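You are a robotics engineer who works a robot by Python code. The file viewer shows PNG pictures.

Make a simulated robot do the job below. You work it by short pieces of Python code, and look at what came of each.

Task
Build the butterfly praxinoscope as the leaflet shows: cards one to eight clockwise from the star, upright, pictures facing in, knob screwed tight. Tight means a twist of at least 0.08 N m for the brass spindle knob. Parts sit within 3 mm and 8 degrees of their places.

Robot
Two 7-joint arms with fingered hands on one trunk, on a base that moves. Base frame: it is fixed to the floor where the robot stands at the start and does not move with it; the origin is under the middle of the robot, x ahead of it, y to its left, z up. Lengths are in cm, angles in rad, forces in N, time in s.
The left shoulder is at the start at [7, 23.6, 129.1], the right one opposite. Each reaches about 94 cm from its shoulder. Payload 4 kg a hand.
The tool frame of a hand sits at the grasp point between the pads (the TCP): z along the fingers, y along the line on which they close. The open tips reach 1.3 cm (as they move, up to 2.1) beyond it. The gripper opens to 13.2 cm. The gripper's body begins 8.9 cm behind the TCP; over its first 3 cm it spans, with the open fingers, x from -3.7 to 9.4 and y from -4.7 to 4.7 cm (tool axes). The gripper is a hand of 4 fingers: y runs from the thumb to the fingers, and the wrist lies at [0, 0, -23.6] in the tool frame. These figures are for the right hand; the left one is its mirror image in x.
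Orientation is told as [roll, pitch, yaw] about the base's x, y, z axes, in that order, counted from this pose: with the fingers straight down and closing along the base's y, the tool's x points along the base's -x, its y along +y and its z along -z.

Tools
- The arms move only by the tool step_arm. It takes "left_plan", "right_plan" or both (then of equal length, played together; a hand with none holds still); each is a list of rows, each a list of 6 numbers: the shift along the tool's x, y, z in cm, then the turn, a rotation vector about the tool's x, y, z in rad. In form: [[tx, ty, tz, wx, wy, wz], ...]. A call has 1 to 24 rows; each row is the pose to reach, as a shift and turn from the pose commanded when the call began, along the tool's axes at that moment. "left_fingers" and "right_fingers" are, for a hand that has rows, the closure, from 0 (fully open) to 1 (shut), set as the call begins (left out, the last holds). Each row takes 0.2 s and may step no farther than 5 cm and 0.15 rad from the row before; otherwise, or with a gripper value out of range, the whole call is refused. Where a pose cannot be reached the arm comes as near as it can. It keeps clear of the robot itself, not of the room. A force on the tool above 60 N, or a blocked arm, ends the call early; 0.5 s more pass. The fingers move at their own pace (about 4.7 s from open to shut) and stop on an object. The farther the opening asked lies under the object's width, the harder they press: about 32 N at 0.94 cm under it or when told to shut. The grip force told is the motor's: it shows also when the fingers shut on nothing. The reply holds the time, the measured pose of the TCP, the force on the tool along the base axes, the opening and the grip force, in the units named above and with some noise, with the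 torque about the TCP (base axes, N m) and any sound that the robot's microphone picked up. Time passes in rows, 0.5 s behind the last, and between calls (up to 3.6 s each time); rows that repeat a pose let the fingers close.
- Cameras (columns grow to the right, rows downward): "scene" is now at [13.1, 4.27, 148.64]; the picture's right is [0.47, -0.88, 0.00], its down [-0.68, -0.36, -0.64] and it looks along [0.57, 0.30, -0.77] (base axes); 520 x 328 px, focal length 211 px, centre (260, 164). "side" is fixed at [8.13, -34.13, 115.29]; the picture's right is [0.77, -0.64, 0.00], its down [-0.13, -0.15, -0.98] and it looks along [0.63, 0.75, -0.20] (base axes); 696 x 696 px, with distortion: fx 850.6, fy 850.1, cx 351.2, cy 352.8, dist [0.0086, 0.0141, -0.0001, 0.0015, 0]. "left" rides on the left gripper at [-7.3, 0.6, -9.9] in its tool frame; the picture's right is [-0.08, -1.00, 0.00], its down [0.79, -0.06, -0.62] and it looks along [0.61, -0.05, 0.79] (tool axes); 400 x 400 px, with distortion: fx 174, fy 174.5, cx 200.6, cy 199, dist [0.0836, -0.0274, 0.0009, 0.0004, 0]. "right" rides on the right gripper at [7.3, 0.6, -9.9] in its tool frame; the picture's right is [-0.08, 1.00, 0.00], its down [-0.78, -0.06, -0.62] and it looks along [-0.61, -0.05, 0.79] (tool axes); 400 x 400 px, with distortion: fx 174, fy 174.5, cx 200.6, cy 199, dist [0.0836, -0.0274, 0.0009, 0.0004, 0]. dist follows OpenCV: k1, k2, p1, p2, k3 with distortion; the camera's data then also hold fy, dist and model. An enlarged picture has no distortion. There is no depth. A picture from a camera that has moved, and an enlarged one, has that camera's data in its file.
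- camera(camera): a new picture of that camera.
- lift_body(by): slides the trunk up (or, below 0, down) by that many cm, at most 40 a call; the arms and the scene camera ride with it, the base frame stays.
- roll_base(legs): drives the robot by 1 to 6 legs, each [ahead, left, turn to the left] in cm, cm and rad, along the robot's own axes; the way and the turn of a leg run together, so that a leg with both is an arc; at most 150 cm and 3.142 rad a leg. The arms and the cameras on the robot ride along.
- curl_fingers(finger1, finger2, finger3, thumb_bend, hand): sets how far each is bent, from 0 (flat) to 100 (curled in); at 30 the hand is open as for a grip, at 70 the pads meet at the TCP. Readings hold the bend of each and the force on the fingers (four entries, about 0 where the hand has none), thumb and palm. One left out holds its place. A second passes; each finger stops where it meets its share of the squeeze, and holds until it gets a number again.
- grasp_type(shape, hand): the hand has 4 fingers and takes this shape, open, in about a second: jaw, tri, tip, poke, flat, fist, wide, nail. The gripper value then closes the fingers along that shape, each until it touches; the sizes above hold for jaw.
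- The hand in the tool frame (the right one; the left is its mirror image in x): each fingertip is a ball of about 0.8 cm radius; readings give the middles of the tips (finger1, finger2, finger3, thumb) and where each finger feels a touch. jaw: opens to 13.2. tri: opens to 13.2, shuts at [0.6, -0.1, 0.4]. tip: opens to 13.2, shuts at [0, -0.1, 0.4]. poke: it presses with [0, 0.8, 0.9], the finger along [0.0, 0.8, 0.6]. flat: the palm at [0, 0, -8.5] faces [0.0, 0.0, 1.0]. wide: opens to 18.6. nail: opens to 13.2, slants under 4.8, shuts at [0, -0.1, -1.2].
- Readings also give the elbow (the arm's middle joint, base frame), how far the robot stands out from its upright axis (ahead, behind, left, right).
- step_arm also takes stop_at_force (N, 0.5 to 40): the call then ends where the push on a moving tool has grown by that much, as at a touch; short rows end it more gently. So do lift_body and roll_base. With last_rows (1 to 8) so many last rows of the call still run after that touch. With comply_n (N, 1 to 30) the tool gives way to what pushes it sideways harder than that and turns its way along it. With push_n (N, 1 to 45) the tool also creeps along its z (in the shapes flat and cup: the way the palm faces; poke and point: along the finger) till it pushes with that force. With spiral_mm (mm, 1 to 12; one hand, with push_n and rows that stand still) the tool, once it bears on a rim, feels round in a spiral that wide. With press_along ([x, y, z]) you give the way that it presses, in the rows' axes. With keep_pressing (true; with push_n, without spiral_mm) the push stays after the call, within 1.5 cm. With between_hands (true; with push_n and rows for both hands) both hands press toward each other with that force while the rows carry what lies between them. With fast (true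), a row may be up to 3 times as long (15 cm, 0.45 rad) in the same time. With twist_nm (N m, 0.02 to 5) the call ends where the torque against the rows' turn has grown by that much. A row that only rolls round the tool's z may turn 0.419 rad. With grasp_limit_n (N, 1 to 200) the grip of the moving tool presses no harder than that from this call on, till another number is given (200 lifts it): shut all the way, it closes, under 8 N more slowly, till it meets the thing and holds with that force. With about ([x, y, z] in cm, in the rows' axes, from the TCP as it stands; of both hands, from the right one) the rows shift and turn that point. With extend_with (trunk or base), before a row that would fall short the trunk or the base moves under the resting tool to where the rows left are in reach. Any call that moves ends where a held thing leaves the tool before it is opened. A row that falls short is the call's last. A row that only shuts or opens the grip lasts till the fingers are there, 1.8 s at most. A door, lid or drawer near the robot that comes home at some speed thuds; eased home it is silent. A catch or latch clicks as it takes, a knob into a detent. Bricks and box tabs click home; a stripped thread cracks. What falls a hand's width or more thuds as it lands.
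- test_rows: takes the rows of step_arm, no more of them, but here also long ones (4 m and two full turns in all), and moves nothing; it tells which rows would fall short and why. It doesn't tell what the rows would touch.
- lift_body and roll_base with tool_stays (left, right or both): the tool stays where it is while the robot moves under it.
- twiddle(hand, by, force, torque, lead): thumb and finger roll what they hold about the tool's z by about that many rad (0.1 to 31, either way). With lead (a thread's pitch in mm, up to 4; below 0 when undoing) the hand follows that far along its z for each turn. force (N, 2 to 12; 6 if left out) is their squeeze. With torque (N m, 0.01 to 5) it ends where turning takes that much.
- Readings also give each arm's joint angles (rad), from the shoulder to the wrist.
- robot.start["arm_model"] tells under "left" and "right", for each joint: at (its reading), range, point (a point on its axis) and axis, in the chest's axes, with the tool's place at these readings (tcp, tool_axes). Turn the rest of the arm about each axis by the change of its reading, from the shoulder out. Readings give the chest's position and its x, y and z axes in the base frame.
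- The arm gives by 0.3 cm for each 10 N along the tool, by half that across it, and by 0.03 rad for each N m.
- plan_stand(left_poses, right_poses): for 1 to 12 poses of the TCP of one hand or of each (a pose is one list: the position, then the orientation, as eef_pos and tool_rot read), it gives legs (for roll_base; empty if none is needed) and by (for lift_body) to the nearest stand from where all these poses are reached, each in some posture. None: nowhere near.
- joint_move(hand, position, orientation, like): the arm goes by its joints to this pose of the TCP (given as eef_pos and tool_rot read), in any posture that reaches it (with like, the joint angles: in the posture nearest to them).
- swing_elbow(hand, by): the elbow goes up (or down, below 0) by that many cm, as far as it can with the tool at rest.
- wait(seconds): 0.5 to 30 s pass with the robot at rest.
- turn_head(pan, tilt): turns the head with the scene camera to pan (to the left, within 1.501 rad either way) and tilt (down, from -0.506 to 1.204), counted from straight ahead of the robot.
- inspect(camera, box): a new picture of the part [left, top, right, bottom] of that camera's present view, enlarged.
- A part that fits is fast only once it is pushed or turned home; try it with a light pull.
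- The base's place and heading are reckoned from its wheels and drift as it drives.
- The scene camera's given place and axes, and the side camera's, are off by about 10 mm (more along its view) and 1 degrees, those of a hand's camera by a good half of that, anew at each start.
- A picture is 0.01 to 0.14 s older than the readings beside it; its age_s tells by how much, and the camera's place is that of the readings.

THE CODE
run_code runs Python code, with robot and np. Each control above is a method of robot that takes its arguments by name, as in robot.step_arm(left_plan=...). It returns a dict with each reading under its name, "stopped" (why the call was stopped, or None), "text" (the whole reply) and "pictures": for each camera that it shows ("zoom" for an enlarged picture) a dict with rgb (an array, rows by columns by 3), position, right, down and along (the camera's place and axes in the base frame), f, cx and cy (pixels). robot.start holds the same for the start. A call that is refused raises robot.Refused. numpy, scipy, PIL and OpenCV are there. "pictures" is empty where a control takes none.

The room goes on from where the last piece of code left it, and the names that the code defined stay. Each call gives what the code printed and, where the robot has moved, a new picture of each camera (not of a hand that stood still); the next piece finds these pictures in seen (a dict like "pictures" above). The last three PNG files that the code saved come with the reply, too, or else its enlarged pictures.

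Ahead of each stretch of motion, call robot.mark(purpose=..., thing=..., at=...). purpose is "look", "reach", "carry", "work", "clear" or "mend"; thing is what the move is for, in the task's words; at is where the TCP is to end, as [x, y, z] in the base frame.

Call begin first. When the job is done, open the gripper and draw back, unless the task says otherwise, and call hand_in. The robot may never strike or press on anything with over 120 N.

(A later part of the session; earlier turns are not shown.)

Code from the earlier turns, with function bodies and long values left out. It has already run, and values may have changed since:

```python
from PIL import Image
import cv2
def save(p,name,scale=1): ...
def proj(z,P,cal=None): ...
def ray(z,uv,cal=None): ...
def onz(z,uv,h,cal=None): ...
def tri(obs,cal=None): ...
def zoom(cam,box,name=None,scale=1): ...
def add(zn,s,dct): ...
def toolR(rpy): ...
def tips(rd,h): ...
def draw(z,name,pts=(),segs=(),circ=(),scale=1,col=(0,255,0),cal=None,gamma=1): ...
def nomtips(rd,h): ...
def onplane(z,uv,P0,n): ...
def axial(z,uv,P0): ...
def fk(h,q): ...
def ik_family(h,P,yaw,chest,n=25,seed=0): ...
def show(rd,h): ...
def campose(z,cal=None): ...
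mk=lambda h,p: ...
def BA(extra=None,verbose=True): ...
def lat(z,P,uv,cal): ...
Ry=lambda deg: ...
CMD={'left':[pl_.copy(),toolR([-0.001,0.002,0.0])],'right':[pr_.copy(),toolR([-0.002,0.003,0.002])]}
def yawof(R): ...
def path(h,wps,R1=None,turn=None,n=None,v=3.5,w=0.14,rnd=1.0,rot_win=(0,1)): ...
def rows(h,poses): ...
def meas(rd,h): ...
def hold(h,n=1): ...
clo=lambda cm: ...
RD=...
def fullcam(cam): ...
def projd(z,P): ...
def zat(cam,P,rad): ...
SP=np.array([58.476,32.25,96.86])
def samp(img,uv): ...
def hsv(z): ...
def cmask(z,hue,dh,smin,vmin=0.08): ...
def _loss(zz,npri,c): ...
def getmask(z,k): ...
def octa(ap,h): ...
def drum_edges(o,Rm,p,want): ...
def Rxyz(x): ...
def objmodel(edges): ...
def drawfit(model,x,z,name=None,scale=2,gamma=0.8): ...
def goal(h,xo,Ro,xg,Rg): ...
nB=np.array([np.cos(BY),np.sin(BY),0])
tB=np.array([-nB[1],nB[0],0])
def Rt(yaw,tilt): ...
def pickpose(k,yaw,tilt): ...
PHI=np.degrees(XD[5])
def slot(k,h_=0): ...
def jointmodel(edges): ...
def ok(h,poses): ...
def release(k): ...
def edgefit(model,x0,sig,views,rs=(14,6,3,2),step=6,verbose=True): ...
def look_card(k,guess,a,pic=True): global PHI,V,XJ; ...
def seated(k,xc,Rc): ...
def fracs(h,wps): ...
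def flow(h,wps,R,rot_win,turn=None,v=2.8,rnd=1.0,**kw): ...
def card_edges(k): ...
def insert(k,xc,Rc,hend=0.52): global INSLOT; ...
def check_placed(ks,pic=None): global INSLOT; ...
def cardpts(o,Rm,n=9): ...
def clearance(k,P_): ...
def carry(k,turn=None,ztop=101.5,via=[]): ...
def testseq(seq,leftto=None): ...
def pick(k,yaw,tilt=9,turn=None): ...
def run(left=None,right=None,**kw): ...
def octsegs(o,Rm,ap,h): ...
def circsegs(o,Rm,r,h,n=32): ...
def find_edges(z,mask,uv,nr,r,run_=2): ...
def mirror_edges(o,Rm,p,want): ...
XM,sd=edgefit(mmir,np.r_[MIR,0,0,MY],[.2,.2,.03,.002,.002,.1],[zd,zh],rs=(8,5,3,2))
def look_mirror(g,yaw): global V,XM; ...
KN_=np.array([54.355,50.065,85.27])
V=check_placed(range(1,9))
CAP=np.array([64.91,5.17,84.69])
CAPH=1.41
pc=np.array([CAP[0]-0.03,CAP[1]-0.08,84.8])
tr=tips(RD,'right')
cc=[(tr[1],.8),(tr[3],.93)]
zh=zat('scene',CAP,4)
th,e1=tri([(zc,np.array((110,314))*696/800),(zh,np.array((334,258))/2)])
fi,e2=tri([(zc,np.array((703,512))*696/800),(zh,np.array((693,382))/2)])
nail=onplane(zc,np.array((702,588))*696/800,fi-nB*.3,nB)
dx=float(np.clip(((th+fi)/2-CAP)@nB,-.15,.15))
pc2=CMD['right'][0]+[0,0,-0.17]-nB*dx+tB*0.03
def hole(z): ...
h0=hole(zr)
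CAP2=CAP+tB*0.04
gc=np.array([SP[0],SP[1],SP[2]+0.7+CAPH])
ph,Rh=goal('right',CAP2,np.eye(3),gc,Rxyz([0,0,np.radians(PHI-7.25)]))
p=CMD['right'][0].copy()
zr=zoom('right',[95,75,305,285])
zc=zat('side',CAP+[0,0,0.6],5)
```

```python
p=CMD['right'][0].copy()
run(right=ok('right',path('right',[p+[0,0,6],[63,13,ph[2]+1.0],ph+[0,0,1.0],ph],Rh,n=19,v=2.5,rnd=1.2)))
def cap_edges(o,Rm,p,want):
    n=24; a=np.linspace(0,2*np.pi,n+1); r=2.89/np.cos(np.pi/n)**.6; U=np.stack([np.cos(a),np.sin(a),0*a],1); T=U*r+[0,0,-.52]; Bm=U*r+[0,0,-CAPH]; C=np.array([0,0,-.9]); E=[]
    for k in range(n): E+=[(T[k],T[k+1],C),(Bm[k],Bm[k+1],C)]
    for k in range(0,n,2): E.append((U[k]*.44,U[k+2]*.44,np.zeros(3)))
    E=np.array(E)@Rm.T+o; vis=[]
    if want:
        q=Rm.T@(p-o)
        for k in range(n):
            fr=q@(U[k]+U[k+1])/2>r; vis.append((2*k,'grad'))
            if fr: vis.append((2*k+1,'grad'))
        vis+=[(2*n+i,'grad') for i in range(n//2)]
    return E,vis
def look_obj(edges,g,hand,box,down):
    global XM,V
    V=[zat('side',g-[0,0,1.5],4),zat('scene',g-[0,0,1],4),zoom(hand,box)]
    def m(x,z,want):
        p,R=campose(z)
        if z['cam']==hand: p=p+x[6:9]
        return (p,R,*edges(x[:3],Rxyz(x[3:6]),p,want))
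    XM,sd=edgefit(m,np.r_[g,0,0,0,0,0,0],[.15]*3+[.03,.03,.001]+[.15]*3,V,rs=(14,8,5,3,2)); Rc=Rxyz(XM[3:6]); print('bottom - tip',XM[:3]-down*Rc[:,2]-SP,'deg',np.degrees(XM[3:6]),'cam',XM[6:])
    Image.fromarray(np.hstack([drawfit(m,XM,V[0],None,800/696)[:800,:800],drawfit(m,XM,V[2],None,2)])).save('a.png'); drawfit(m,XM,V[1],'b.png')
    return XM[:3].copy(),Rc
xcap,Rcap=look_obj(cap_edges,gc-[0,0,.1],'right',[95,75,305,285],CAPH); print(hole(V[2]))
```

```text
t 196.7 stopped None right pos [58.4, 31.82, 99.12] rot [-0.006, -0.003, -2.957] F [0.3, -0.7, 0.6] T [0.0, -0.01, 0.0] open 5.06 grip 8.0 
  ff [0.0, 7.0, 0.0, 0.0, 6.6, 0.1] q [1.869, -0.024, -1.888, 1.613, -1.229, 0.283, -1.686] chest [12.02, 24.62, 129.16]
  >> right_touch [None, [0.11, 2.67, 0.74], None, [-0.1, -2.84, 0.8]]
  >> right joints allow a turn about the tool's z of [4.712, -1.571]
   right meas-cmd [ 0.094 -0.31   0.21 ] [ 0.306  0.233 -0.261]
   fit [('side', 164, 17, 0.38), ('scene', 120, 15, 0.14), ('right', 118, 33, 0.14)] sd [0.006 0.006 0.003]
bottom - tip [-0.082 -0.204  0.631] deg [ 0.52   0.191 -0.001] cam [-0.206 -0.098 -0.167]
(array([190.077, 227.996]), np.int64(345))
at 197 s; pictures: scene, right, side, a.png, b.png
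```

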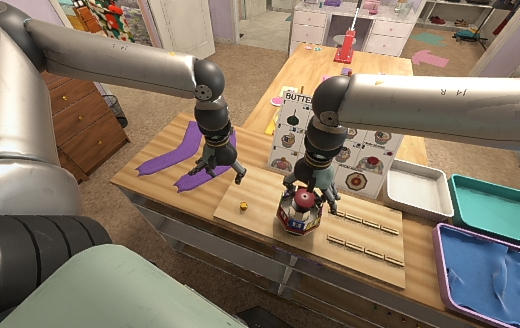

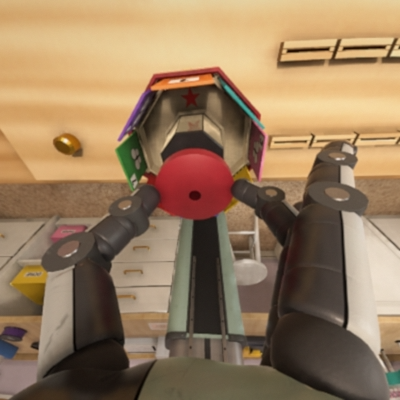

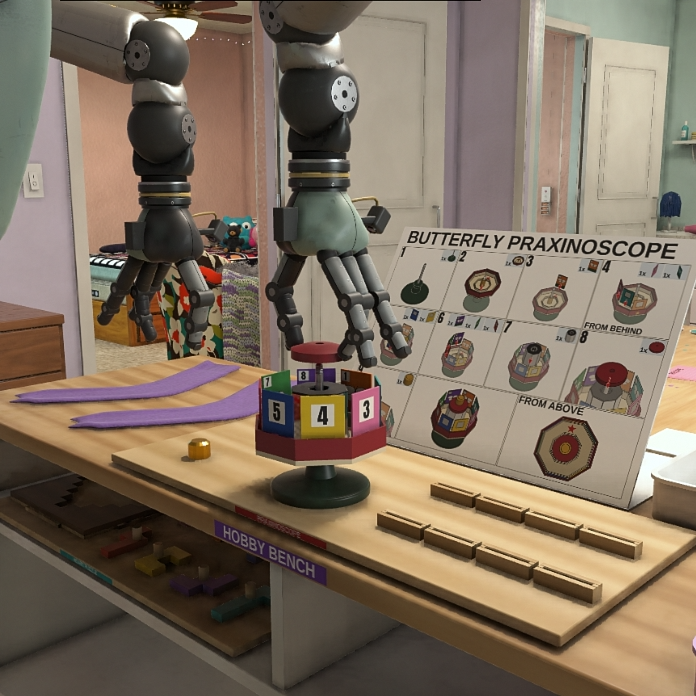

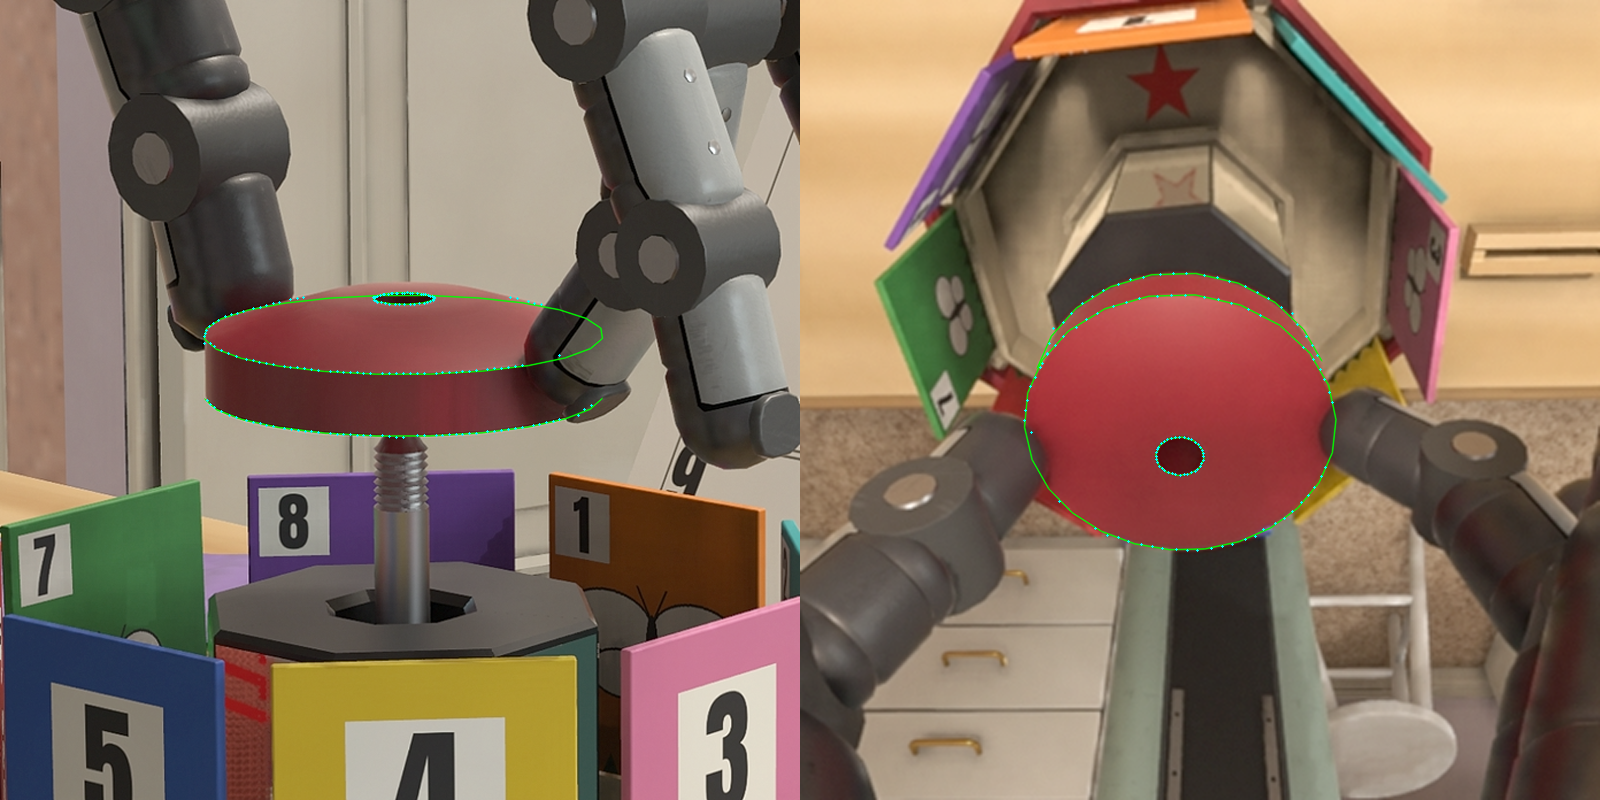

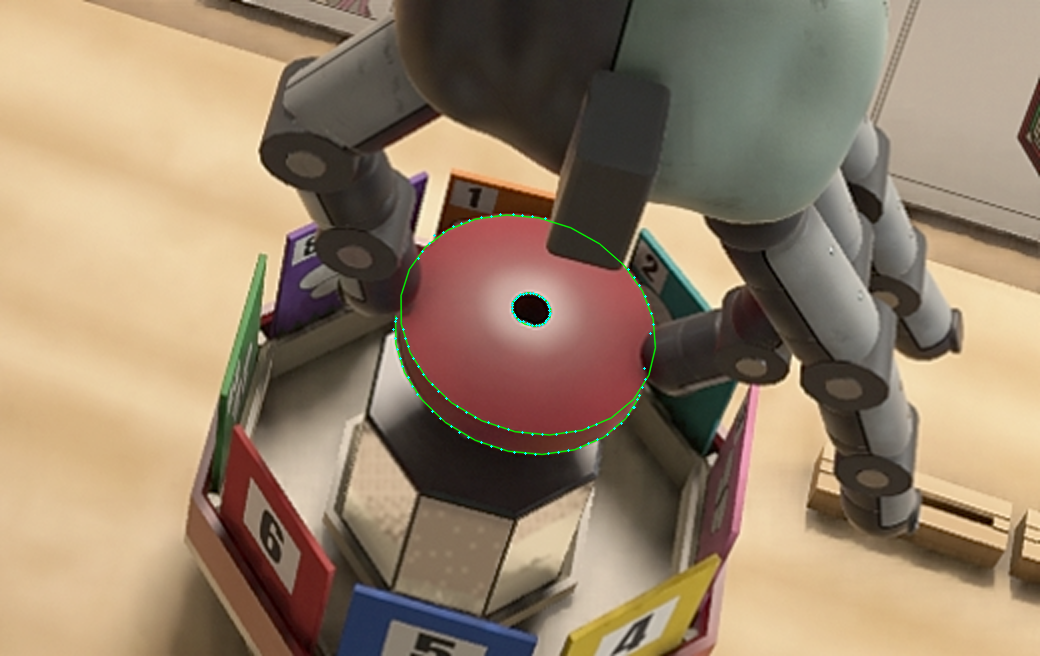

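```python
AX=np.array([58.485,32.275])
gc=np.array([*AX,94.25+CAPH]); pg,Rg=goal('right',xcap,Rcap,gc,np.eye(3))
hs=[3.2,3.05,2.85,2.65,2.45,2.25,2.0,1.65,1.25,.85,.5,.25,.08,0]
run(right=ok('right',[(pg+[0,0,h_],Rg) for h_ in hs]),stop_at_force=3)
xcap,Rcap=look_obj(cap_edges,gc+[0,0,CMD['right'][0][2]-pg[2]+.05],'right',[95,75,305,285],CAPH); print(xcap)
```

```text
t 199.7 stopped None right pos [58.56, 32.41, 95.79] rot [0.01, -0.001, -2.958] F [1.1, -0.6, -0.1] T [-0.04, 0.03, 0.02] open 5.1 grip 8.2 
  ff [0.0, 7.8, 0.0, 0.0, 6.4, 0.1] q [1.817, -0.061, -1.93, 1.574, -1.204, 0.239, -1.689] chest [12.04, 24.61, 129.16]
  >> right_touch [None, [0.14, 2.86, 0.73], None, [-0.03, -2.94, 0.56]]
  >> right joints allow a turn about the tool's z of [4.712, -1.571]
   right meas-cmd [0.168 0.038 0.122] [-0.053  0.14  -0.319]
   fit [('side', 162, 24, 0.47), ('scene', 126, 14, 0.42), ('right', 124, 33, 0.47)] sd [0.007 0.007 0.004]
bottom - tip [ 0.026  0.106 -2.532] deg [ 0.04  -0.211  0.   ] cam [-0.209 -0.053 -0.088]
[58.497 32.355 95.738]
at 200 s; pictures: scene, right, side, a.png, b.png
```

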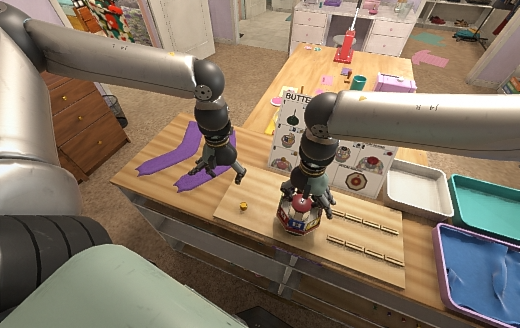

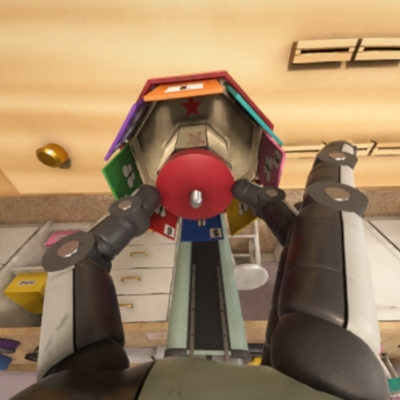

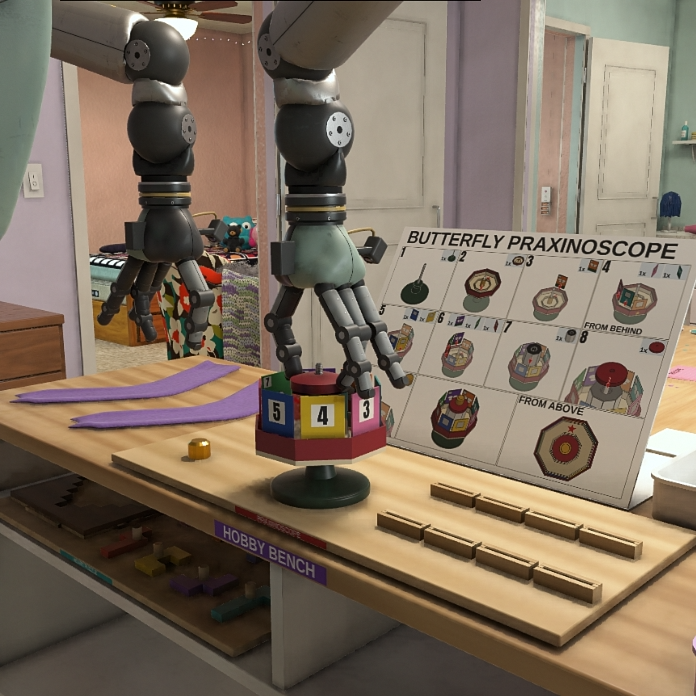

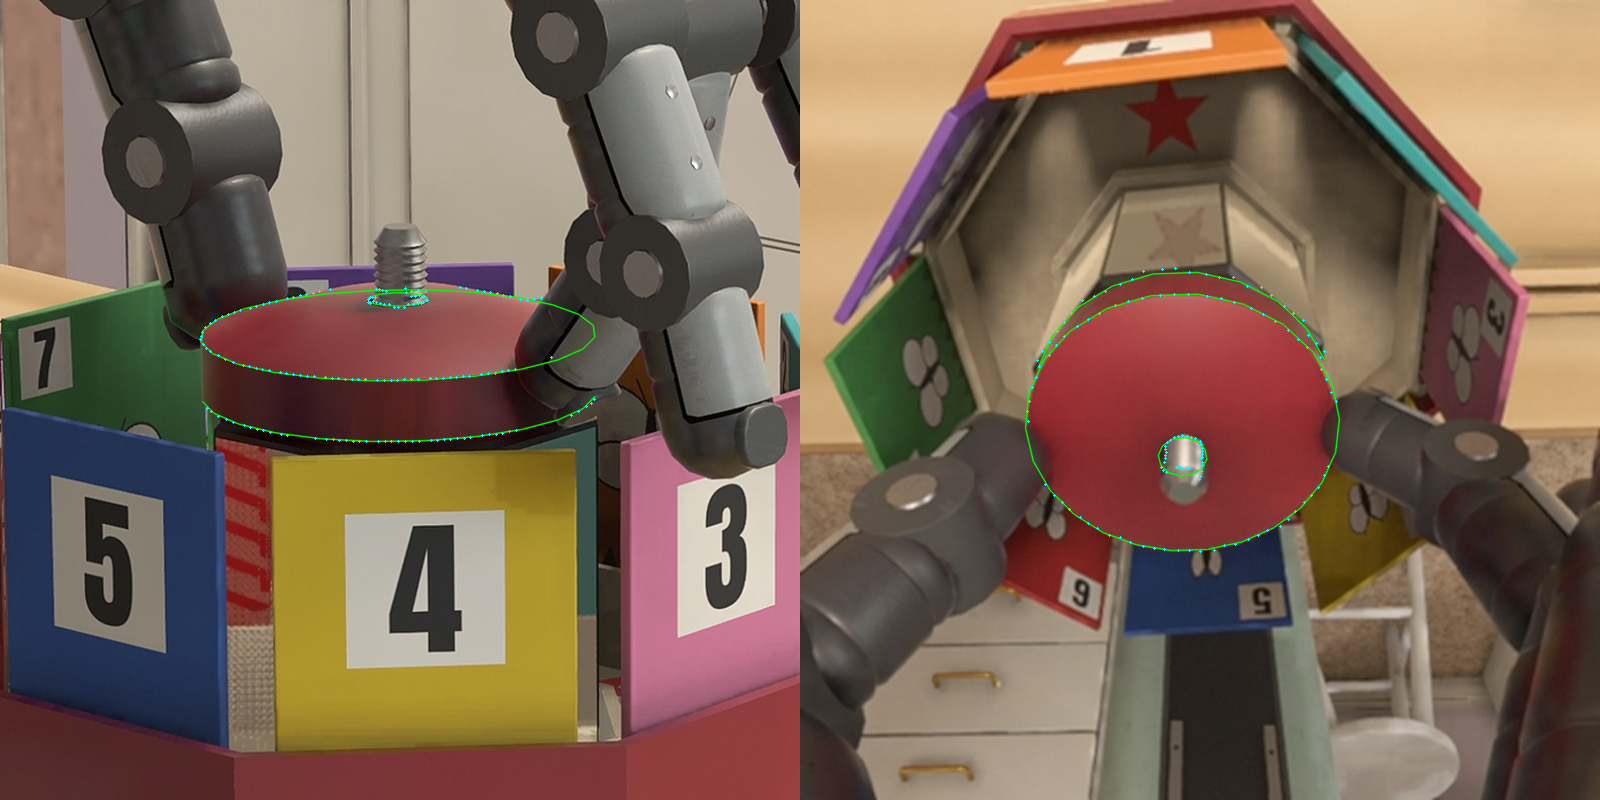

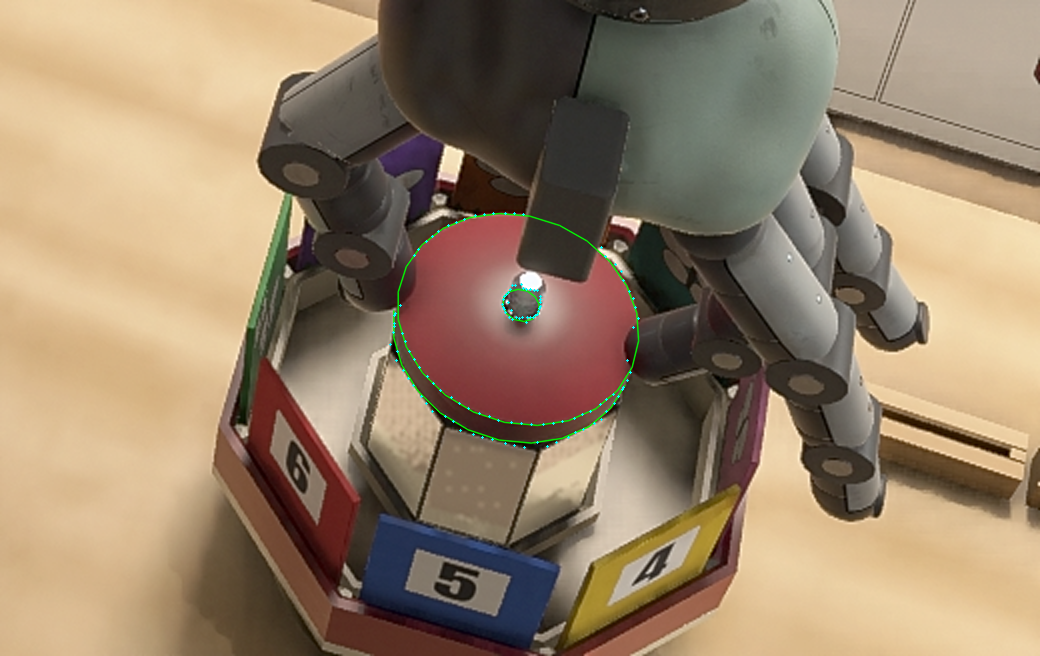

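```python
robot.mark(purpose='clear',thing='red cap',at=[58,6,102])
p=CMD['right'][0].copy()
run(right=ok('right',hold('right',4)+path('right',[p+[0,0,5],[58.3,20,101.5],[58,6,102]],Ry(180),n=14,v=3,rnd=.8,rot_win=(.3,1))),right_fingers=clo(6.5),quiet=True)
V_=check_placed([1,3,4,7])
zk=zat('side',KN_,3); zk2=zat('scene',KN_,3)
pk=np.array([KN_[0],KN_[1],84.95])
robot.mark(purpose='reach',thing='brass spindle knob',at=pk.tolist())
run(left=ok('left',path('left',[pk+[0,0,6],pk+[0,0,2.7]],Ry(11),n=8,v=2.5)),left_fingers=clo(4.0),quiet=True)
KH=1.99
def knob_edges(o,Rm,p,want):
    n=16; a=np.linspace(0,2*np.pi,n+1); U=np.stack([np.cos(a),np.sin(a),0*a],1); T=U*0.905; S=U*1.305+[0,0,-.39]; Bm=U*1.3+[0,0,-KH+.04]; C=np.array([0,0,-1.]); E=[]
    for k in range(n): E+=[(T[k],T[k+1],C),(S[k],S[k+1],C),(Bm[k],Bm[k+1],C),(S[k],Bm[k],C)]
    E=np.array(E)@Rm.T+o; vis=[]
    if want:
        q=Rm.T@(p-o); fr=[q@(U[k]+U[k+1])/2>1.3 for k in range(n)]
        for k in range(n):
            vis.append((4*k,'grad'))
            if (q-T[k])@((U[k]+U[k+1])/2+[0,0,1])>0: vis.append((4*k+1,'grad'))
            if fr[k]: vis.append((4*k+2,'grad'))
            if fr[k]!=fr[k-1]: vis.append((4*k+3,'grad'))
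    return E,vis
xk,Rk=look_obj(knob_edges,KN_,'left',[140,115,260,235],KH); print(xk)
draw(V_[0],'c.png',segs=circsegs(np.array([*AX,94.24]),np.eye(3),2.89,0),pts=[SP],scale=1.3);
```

```text
right meas-cmd [ 0.15 -0.08  0.2 ] [-0.    -0.115 -0.034]
drum [ 0.011  0.041 -0.002] [-0.014 -0.023 10.84 ]
 card 1 top off [ 0.022  0.099 -0.014] deg [ 0.155 -0.121  0.015] [41, 34]
 card 3 top off [-0.007  0.066  0.035] deg [ 0.011 -0.102  0.007] [84, 27]
 card 4 top off [-0.02  -0.023  0.034] deg [-0.131  0.231  0.21 ] [98, 33]
 card 7 top off [0.158 0.049 0.024] deg [ 0.206 -0.166  0.358] [54, 30]
   left meas-cmd [ 0.105  0.025 -0.01 ] [-0.033  0.169 -0.114]
   fit [('side', 107, 2, 0.71), ('scene', 121, 18, 0.52), ('left', 99, 26, 0.49)] sd [0.008 0.011 0.006]
bottom - tip [ -4.022  17.998 -13.632] deg [ 0.275 -0.048  0.   ] cam [0.082 0.081 0.046]
[54.453 50.239 85.218]
at 207 s; pictures: scene, right, left, side, a.png, b.png, c.png
```

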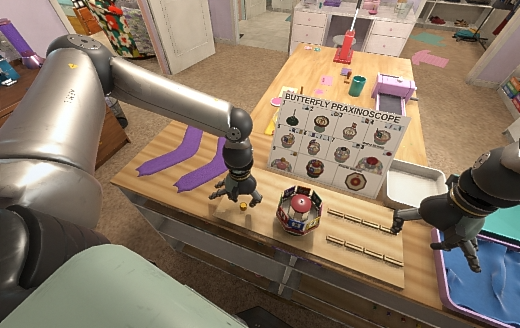

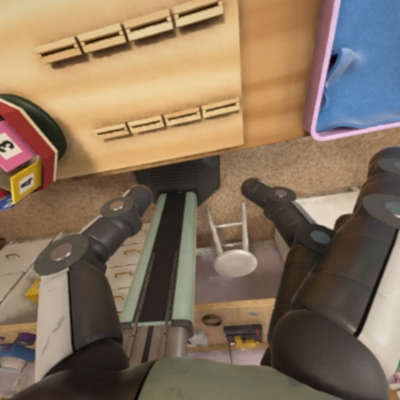

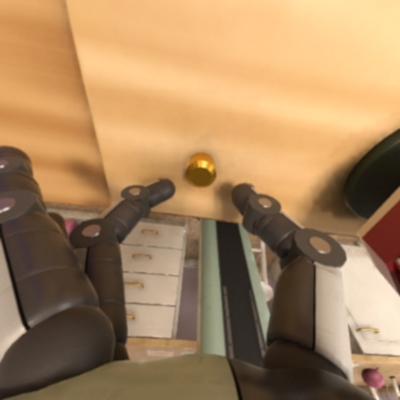

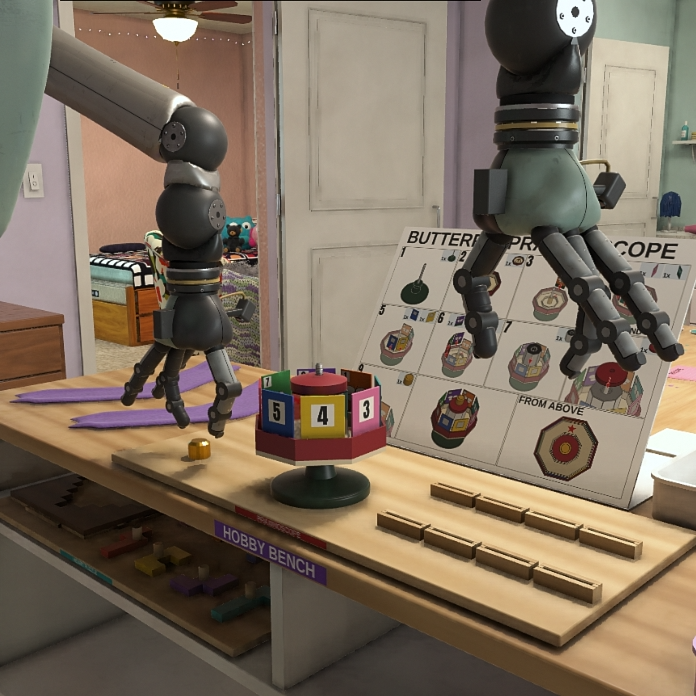

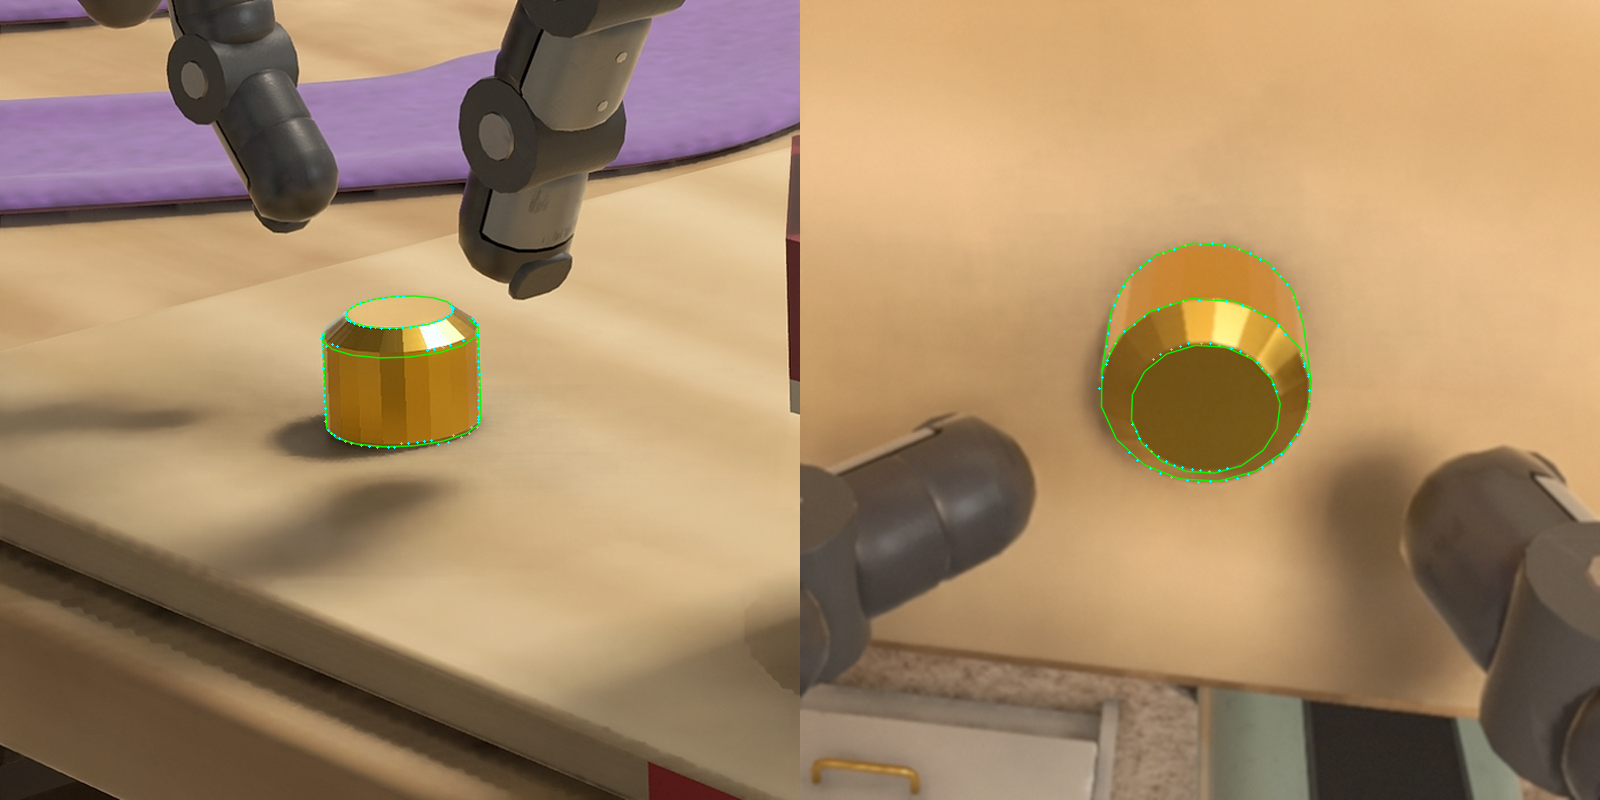

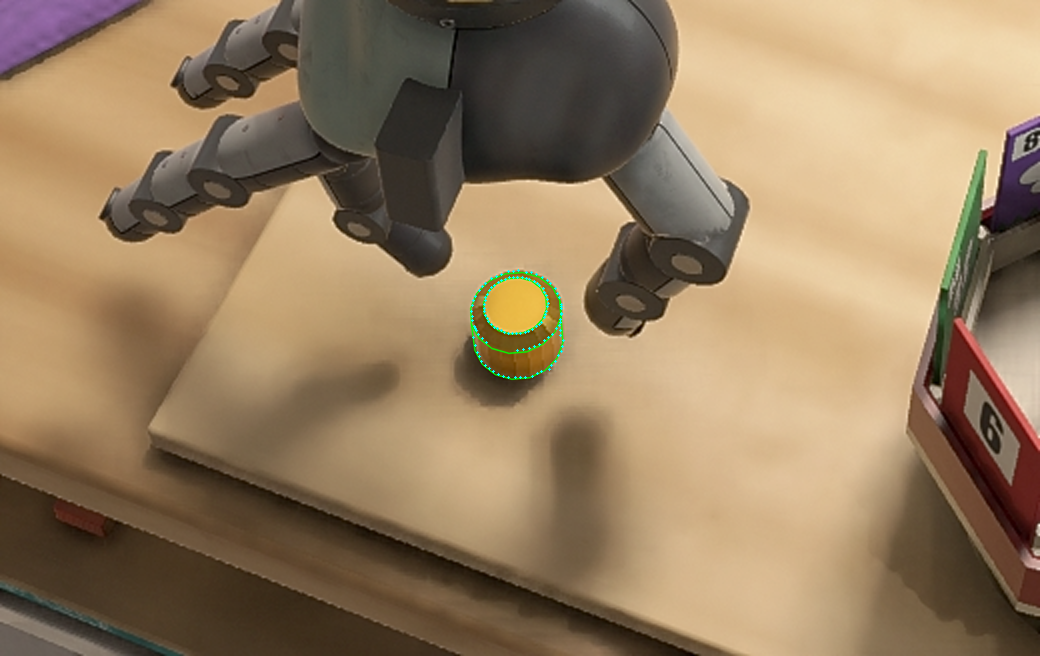

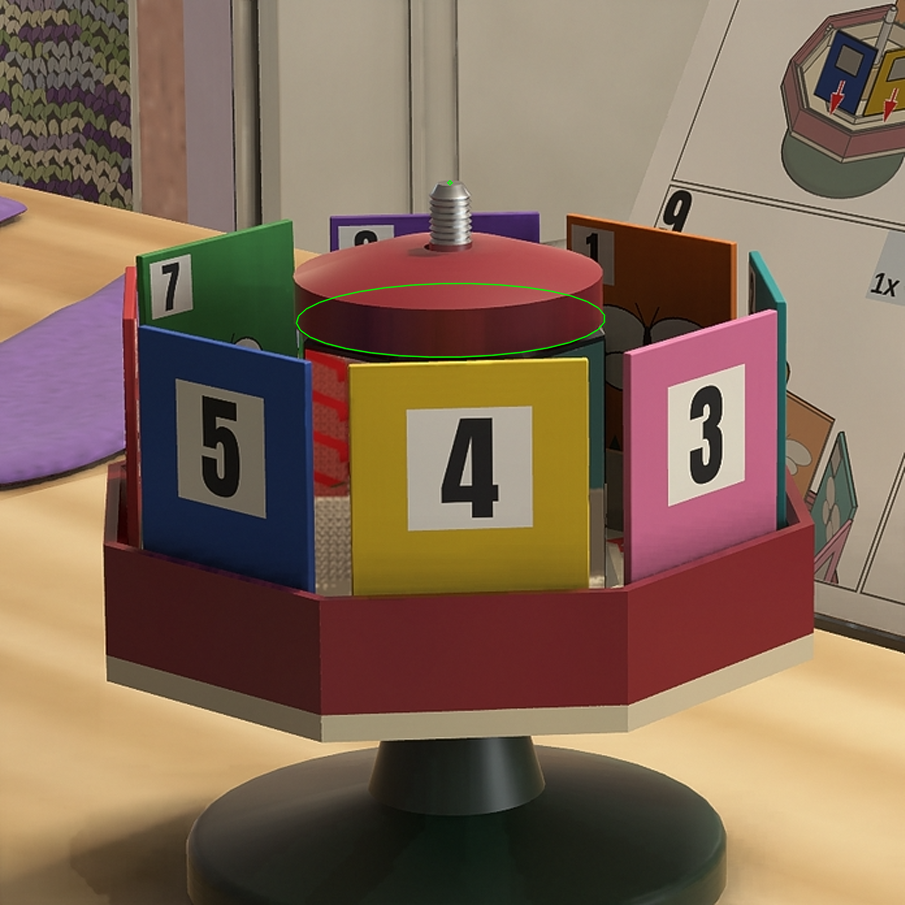

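```python
T3=lambda a,b:tri([(V[0],np.array(a)*696/800),(V[1],np.array(b)/2)])
fi,th,kt=T3((290,177),(421,246)),T3((514,231),(622,297)),T3((400,311),(517,305)); print(fi,th,kt)
Rl=CMD['left'][1]; mid=(fi[0]+th[0])/2+Rl[:,1]*0.06; print('mid',mid,'cmd',CMD['left'][0],tips(RD,'left')[[1,3]].mean(0))
d=(kt[0]-mid)*[1,1,0]; print(d); assert np.linalg.norm(d)<0.35
pk=np.r_[(CMD['left'][0]+d)[:2],84.95]
run(left=path('left',[pk+[0,0,2],pk],Ry(11),n=6,v=.8,rnd=.2),stop_at_force=3,quiet=True)
zl0=zoom('left',[140,125,260,245]); zs0=zat('side',KN_,4)
run(left=hold('left',1),left_fingers=1.0,grasp_limit_n=10); print(RD['left_fingertips'])
xk,Rk=look_obj(knob_edges,kt[0],'left',[140,125,260,245],KH); print(xk,CMD['left'][0])
Image.fromarray(np.hstack([draw(zs0,None,scale=800/696)[:800,:800],draw(zl0,None,scale=2)])).save('c.png')
```

```text
(array([53.938, 52.918, 87.101]), [np.float64(0.02150256886278575), np.float64(0.021502568862766993)]) (array([55.028, 47.113, 87.287]), [np.float64(0.1162038043377559), np.float64(0.11620380433776444)]) (array([54.457, 50.199, 85.253]), [np.float64(0.02395997802798217), np.float64(0.023959978027981305)])
mid [54.471 50.075 87.194] cmd [54.355 50.065 87.65 ] [54.514 49.937 87.22 ]
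[-0.015  0.124 -0.   ]
   left meas-cmd [-0.05  -0.079 -0.05 ] [ 0.08   0.191 -0.114]
t 210.1 stopped None left pos [54.28, 50.1, 84.9] rot [0.0, 0.003, 0.19] F [0.4, 0.5, -0.6] T [-0.01, 0.0, 0.0] open 2.19 grip 10.2 
  ff [0.0, 8.3, 0.0, 0.1, 8.3, 0.1] q [1.679, 0.848, -2.175, 2.03, -1.066, -0.157, -1.831] chest [12.07, 24.52, 129.35]
  >> left_mean force [0.17, -0.01, 0.01]
  >> left_touch [None, [-0.07, 1.16, 0.45], None, [0.01, -1.45, 0.31]]
  >> right_mean force [0.07, 0.01, -0.07]
  >> left joints allow a turn about the tool's z of [1.222, -4.887]
   left meas-cmd [-0.06  -0.089 -0.05 ] [-0.033  0.169 -0.114]
[[-2.24, 9.04, -0.28], [0.02, 1.77, 0.52], [2.36, 9.07, -0.34], [0.0, -2.12, 0.3]]
   fit [('side', 75, 1, 0.37), ('scene', 109, 18, 0.35), ('left', 109, 25, 0.55)] sd [0.008 0.011 0.006]
bottom - tip [ -4.092  17.807 -13.575] deg [ 0.191  1.217 -0.001] cam [-0.066  0.005 -0.098]
[54.426 50.05  85.275] [54.34  50.189 84.95 ]
at 210 s; pictures: scene, left, side, a.png, b.png, c.png
```

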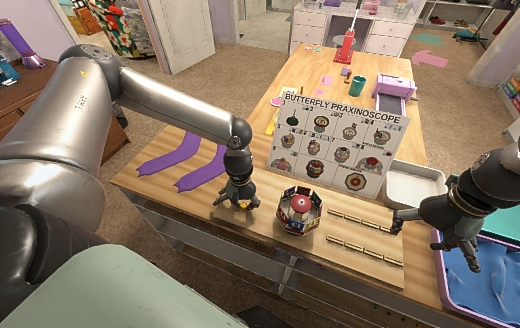

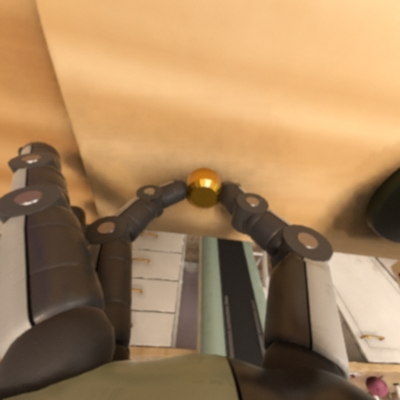

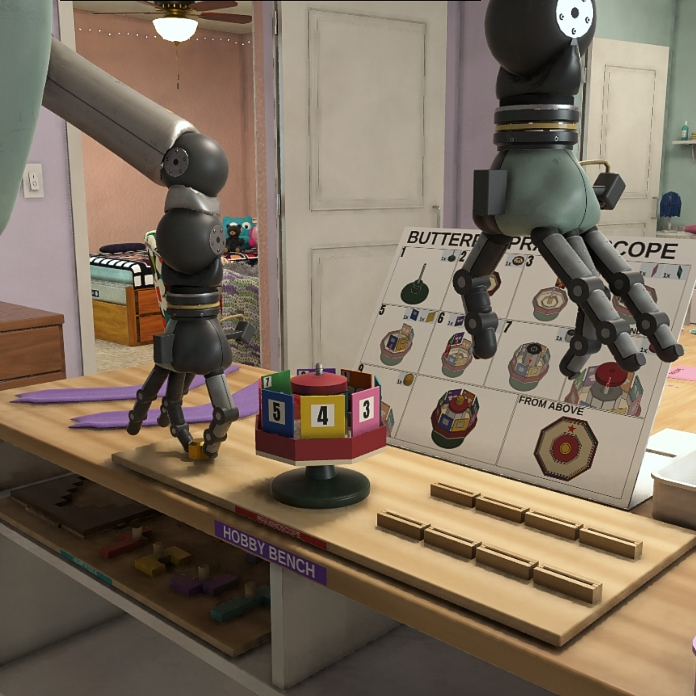

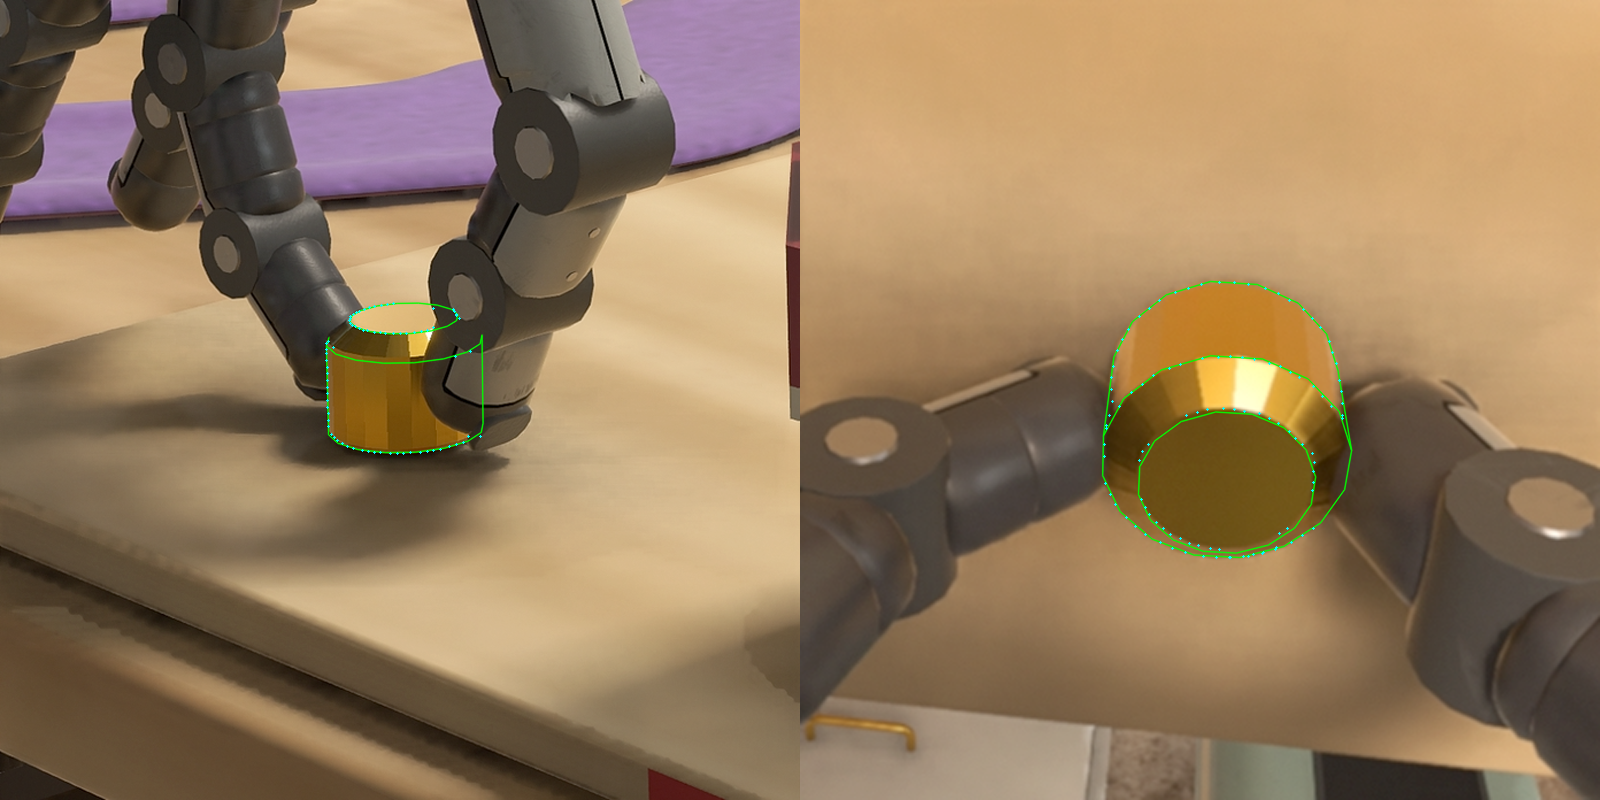

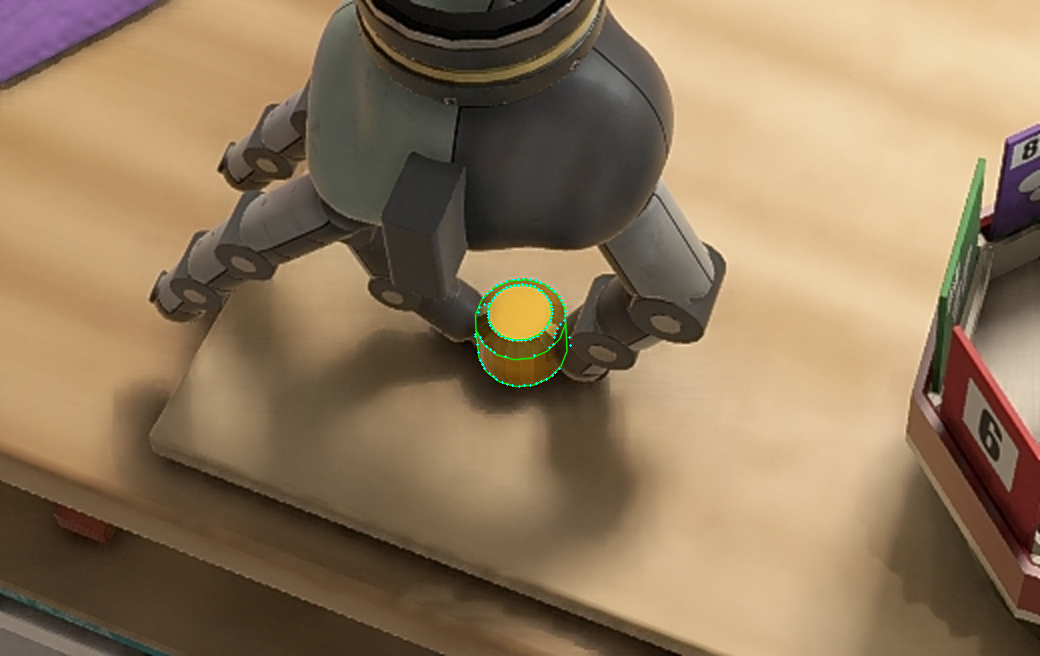

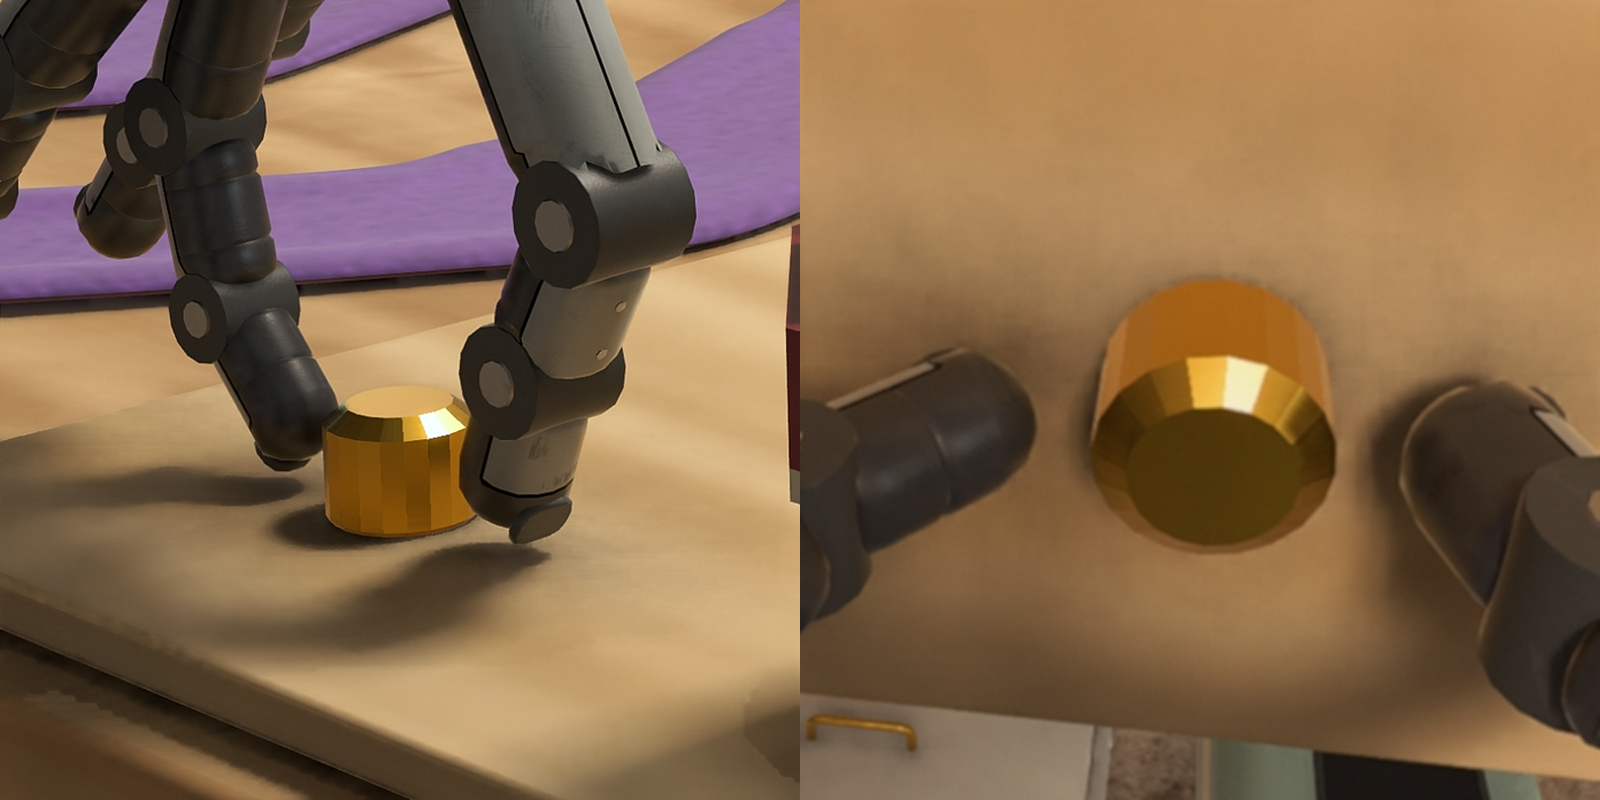

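```python
gk=np.array([*AX,SP[2]+0.45+KH]); ph,Rh=goal('left',np.array([54.41,50.05,85.27]),np.eye(3),gk,np.eye(3)); p=CMD['left'][0].copy()
robot.mark(purpose='carry',thing='brass spindle knob',at=(ph-[0,0,.8]).tolist())
run(left=ok('left',path('left',[[p[0],p[1],96.5],[55.3,46,ph[2]+.9],ph+[0,0,.9],ph],Rh,n=17,v=2.5,rnd=1.0)))
xk,Rk=look_obj(knob_edges,gk,'left',[140,125,260,245],KH); print(xk,CMD['left'][0],RD['left_fingertips'])
```

```text
t 214.5 stopped None left pos [58.39, 32.4, 99.04] rot [0.002, 0.003, 0.19] F [0.1, -0.3, -0.3] T [0.01, -0.01, 0.02] open 2.19 grip 9.7 
  ff [0.1, 8.4, 0.0, 0.0, 8.4, 0.0] q [1.934, 0.384, -1.979, 1.948, -1.201, 0.216, -1.415] chest [12.18, 24.4, 129.09]
  >> left_touch [None, [-0.04, 1.24, 0.47], None, [-0.02, -1.49, 0.32]]
  >> left joints allow a turn about the tool's z of [1.745, -4.363]
   left meas-cmd [-0.025 -0.014  0.06 ] [ 0.08   0.191 -0.114]
   fit [('side', 91, 9, 0.21), ('scene', 112, 18, 0.65), ('left', 85, 17, 0.64)] sd [0.008 0.008 0.004]
bottom - tip [-0.014  0.037  0.456] deg [-0.131  0.813 -0.001] cam [-0.08  -0.039  0.002]
[58.49  32.292 99.306] [58.415 32.414 98.98 ] [[-2.34, 7.85, 0.4], [0.02, 1.77, 0.52], [2.28, 7.69, 0.34], [0.0, -2.12, 0.3]]
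at 214 s; pictures: scene, left, side, a.png, b.png
```

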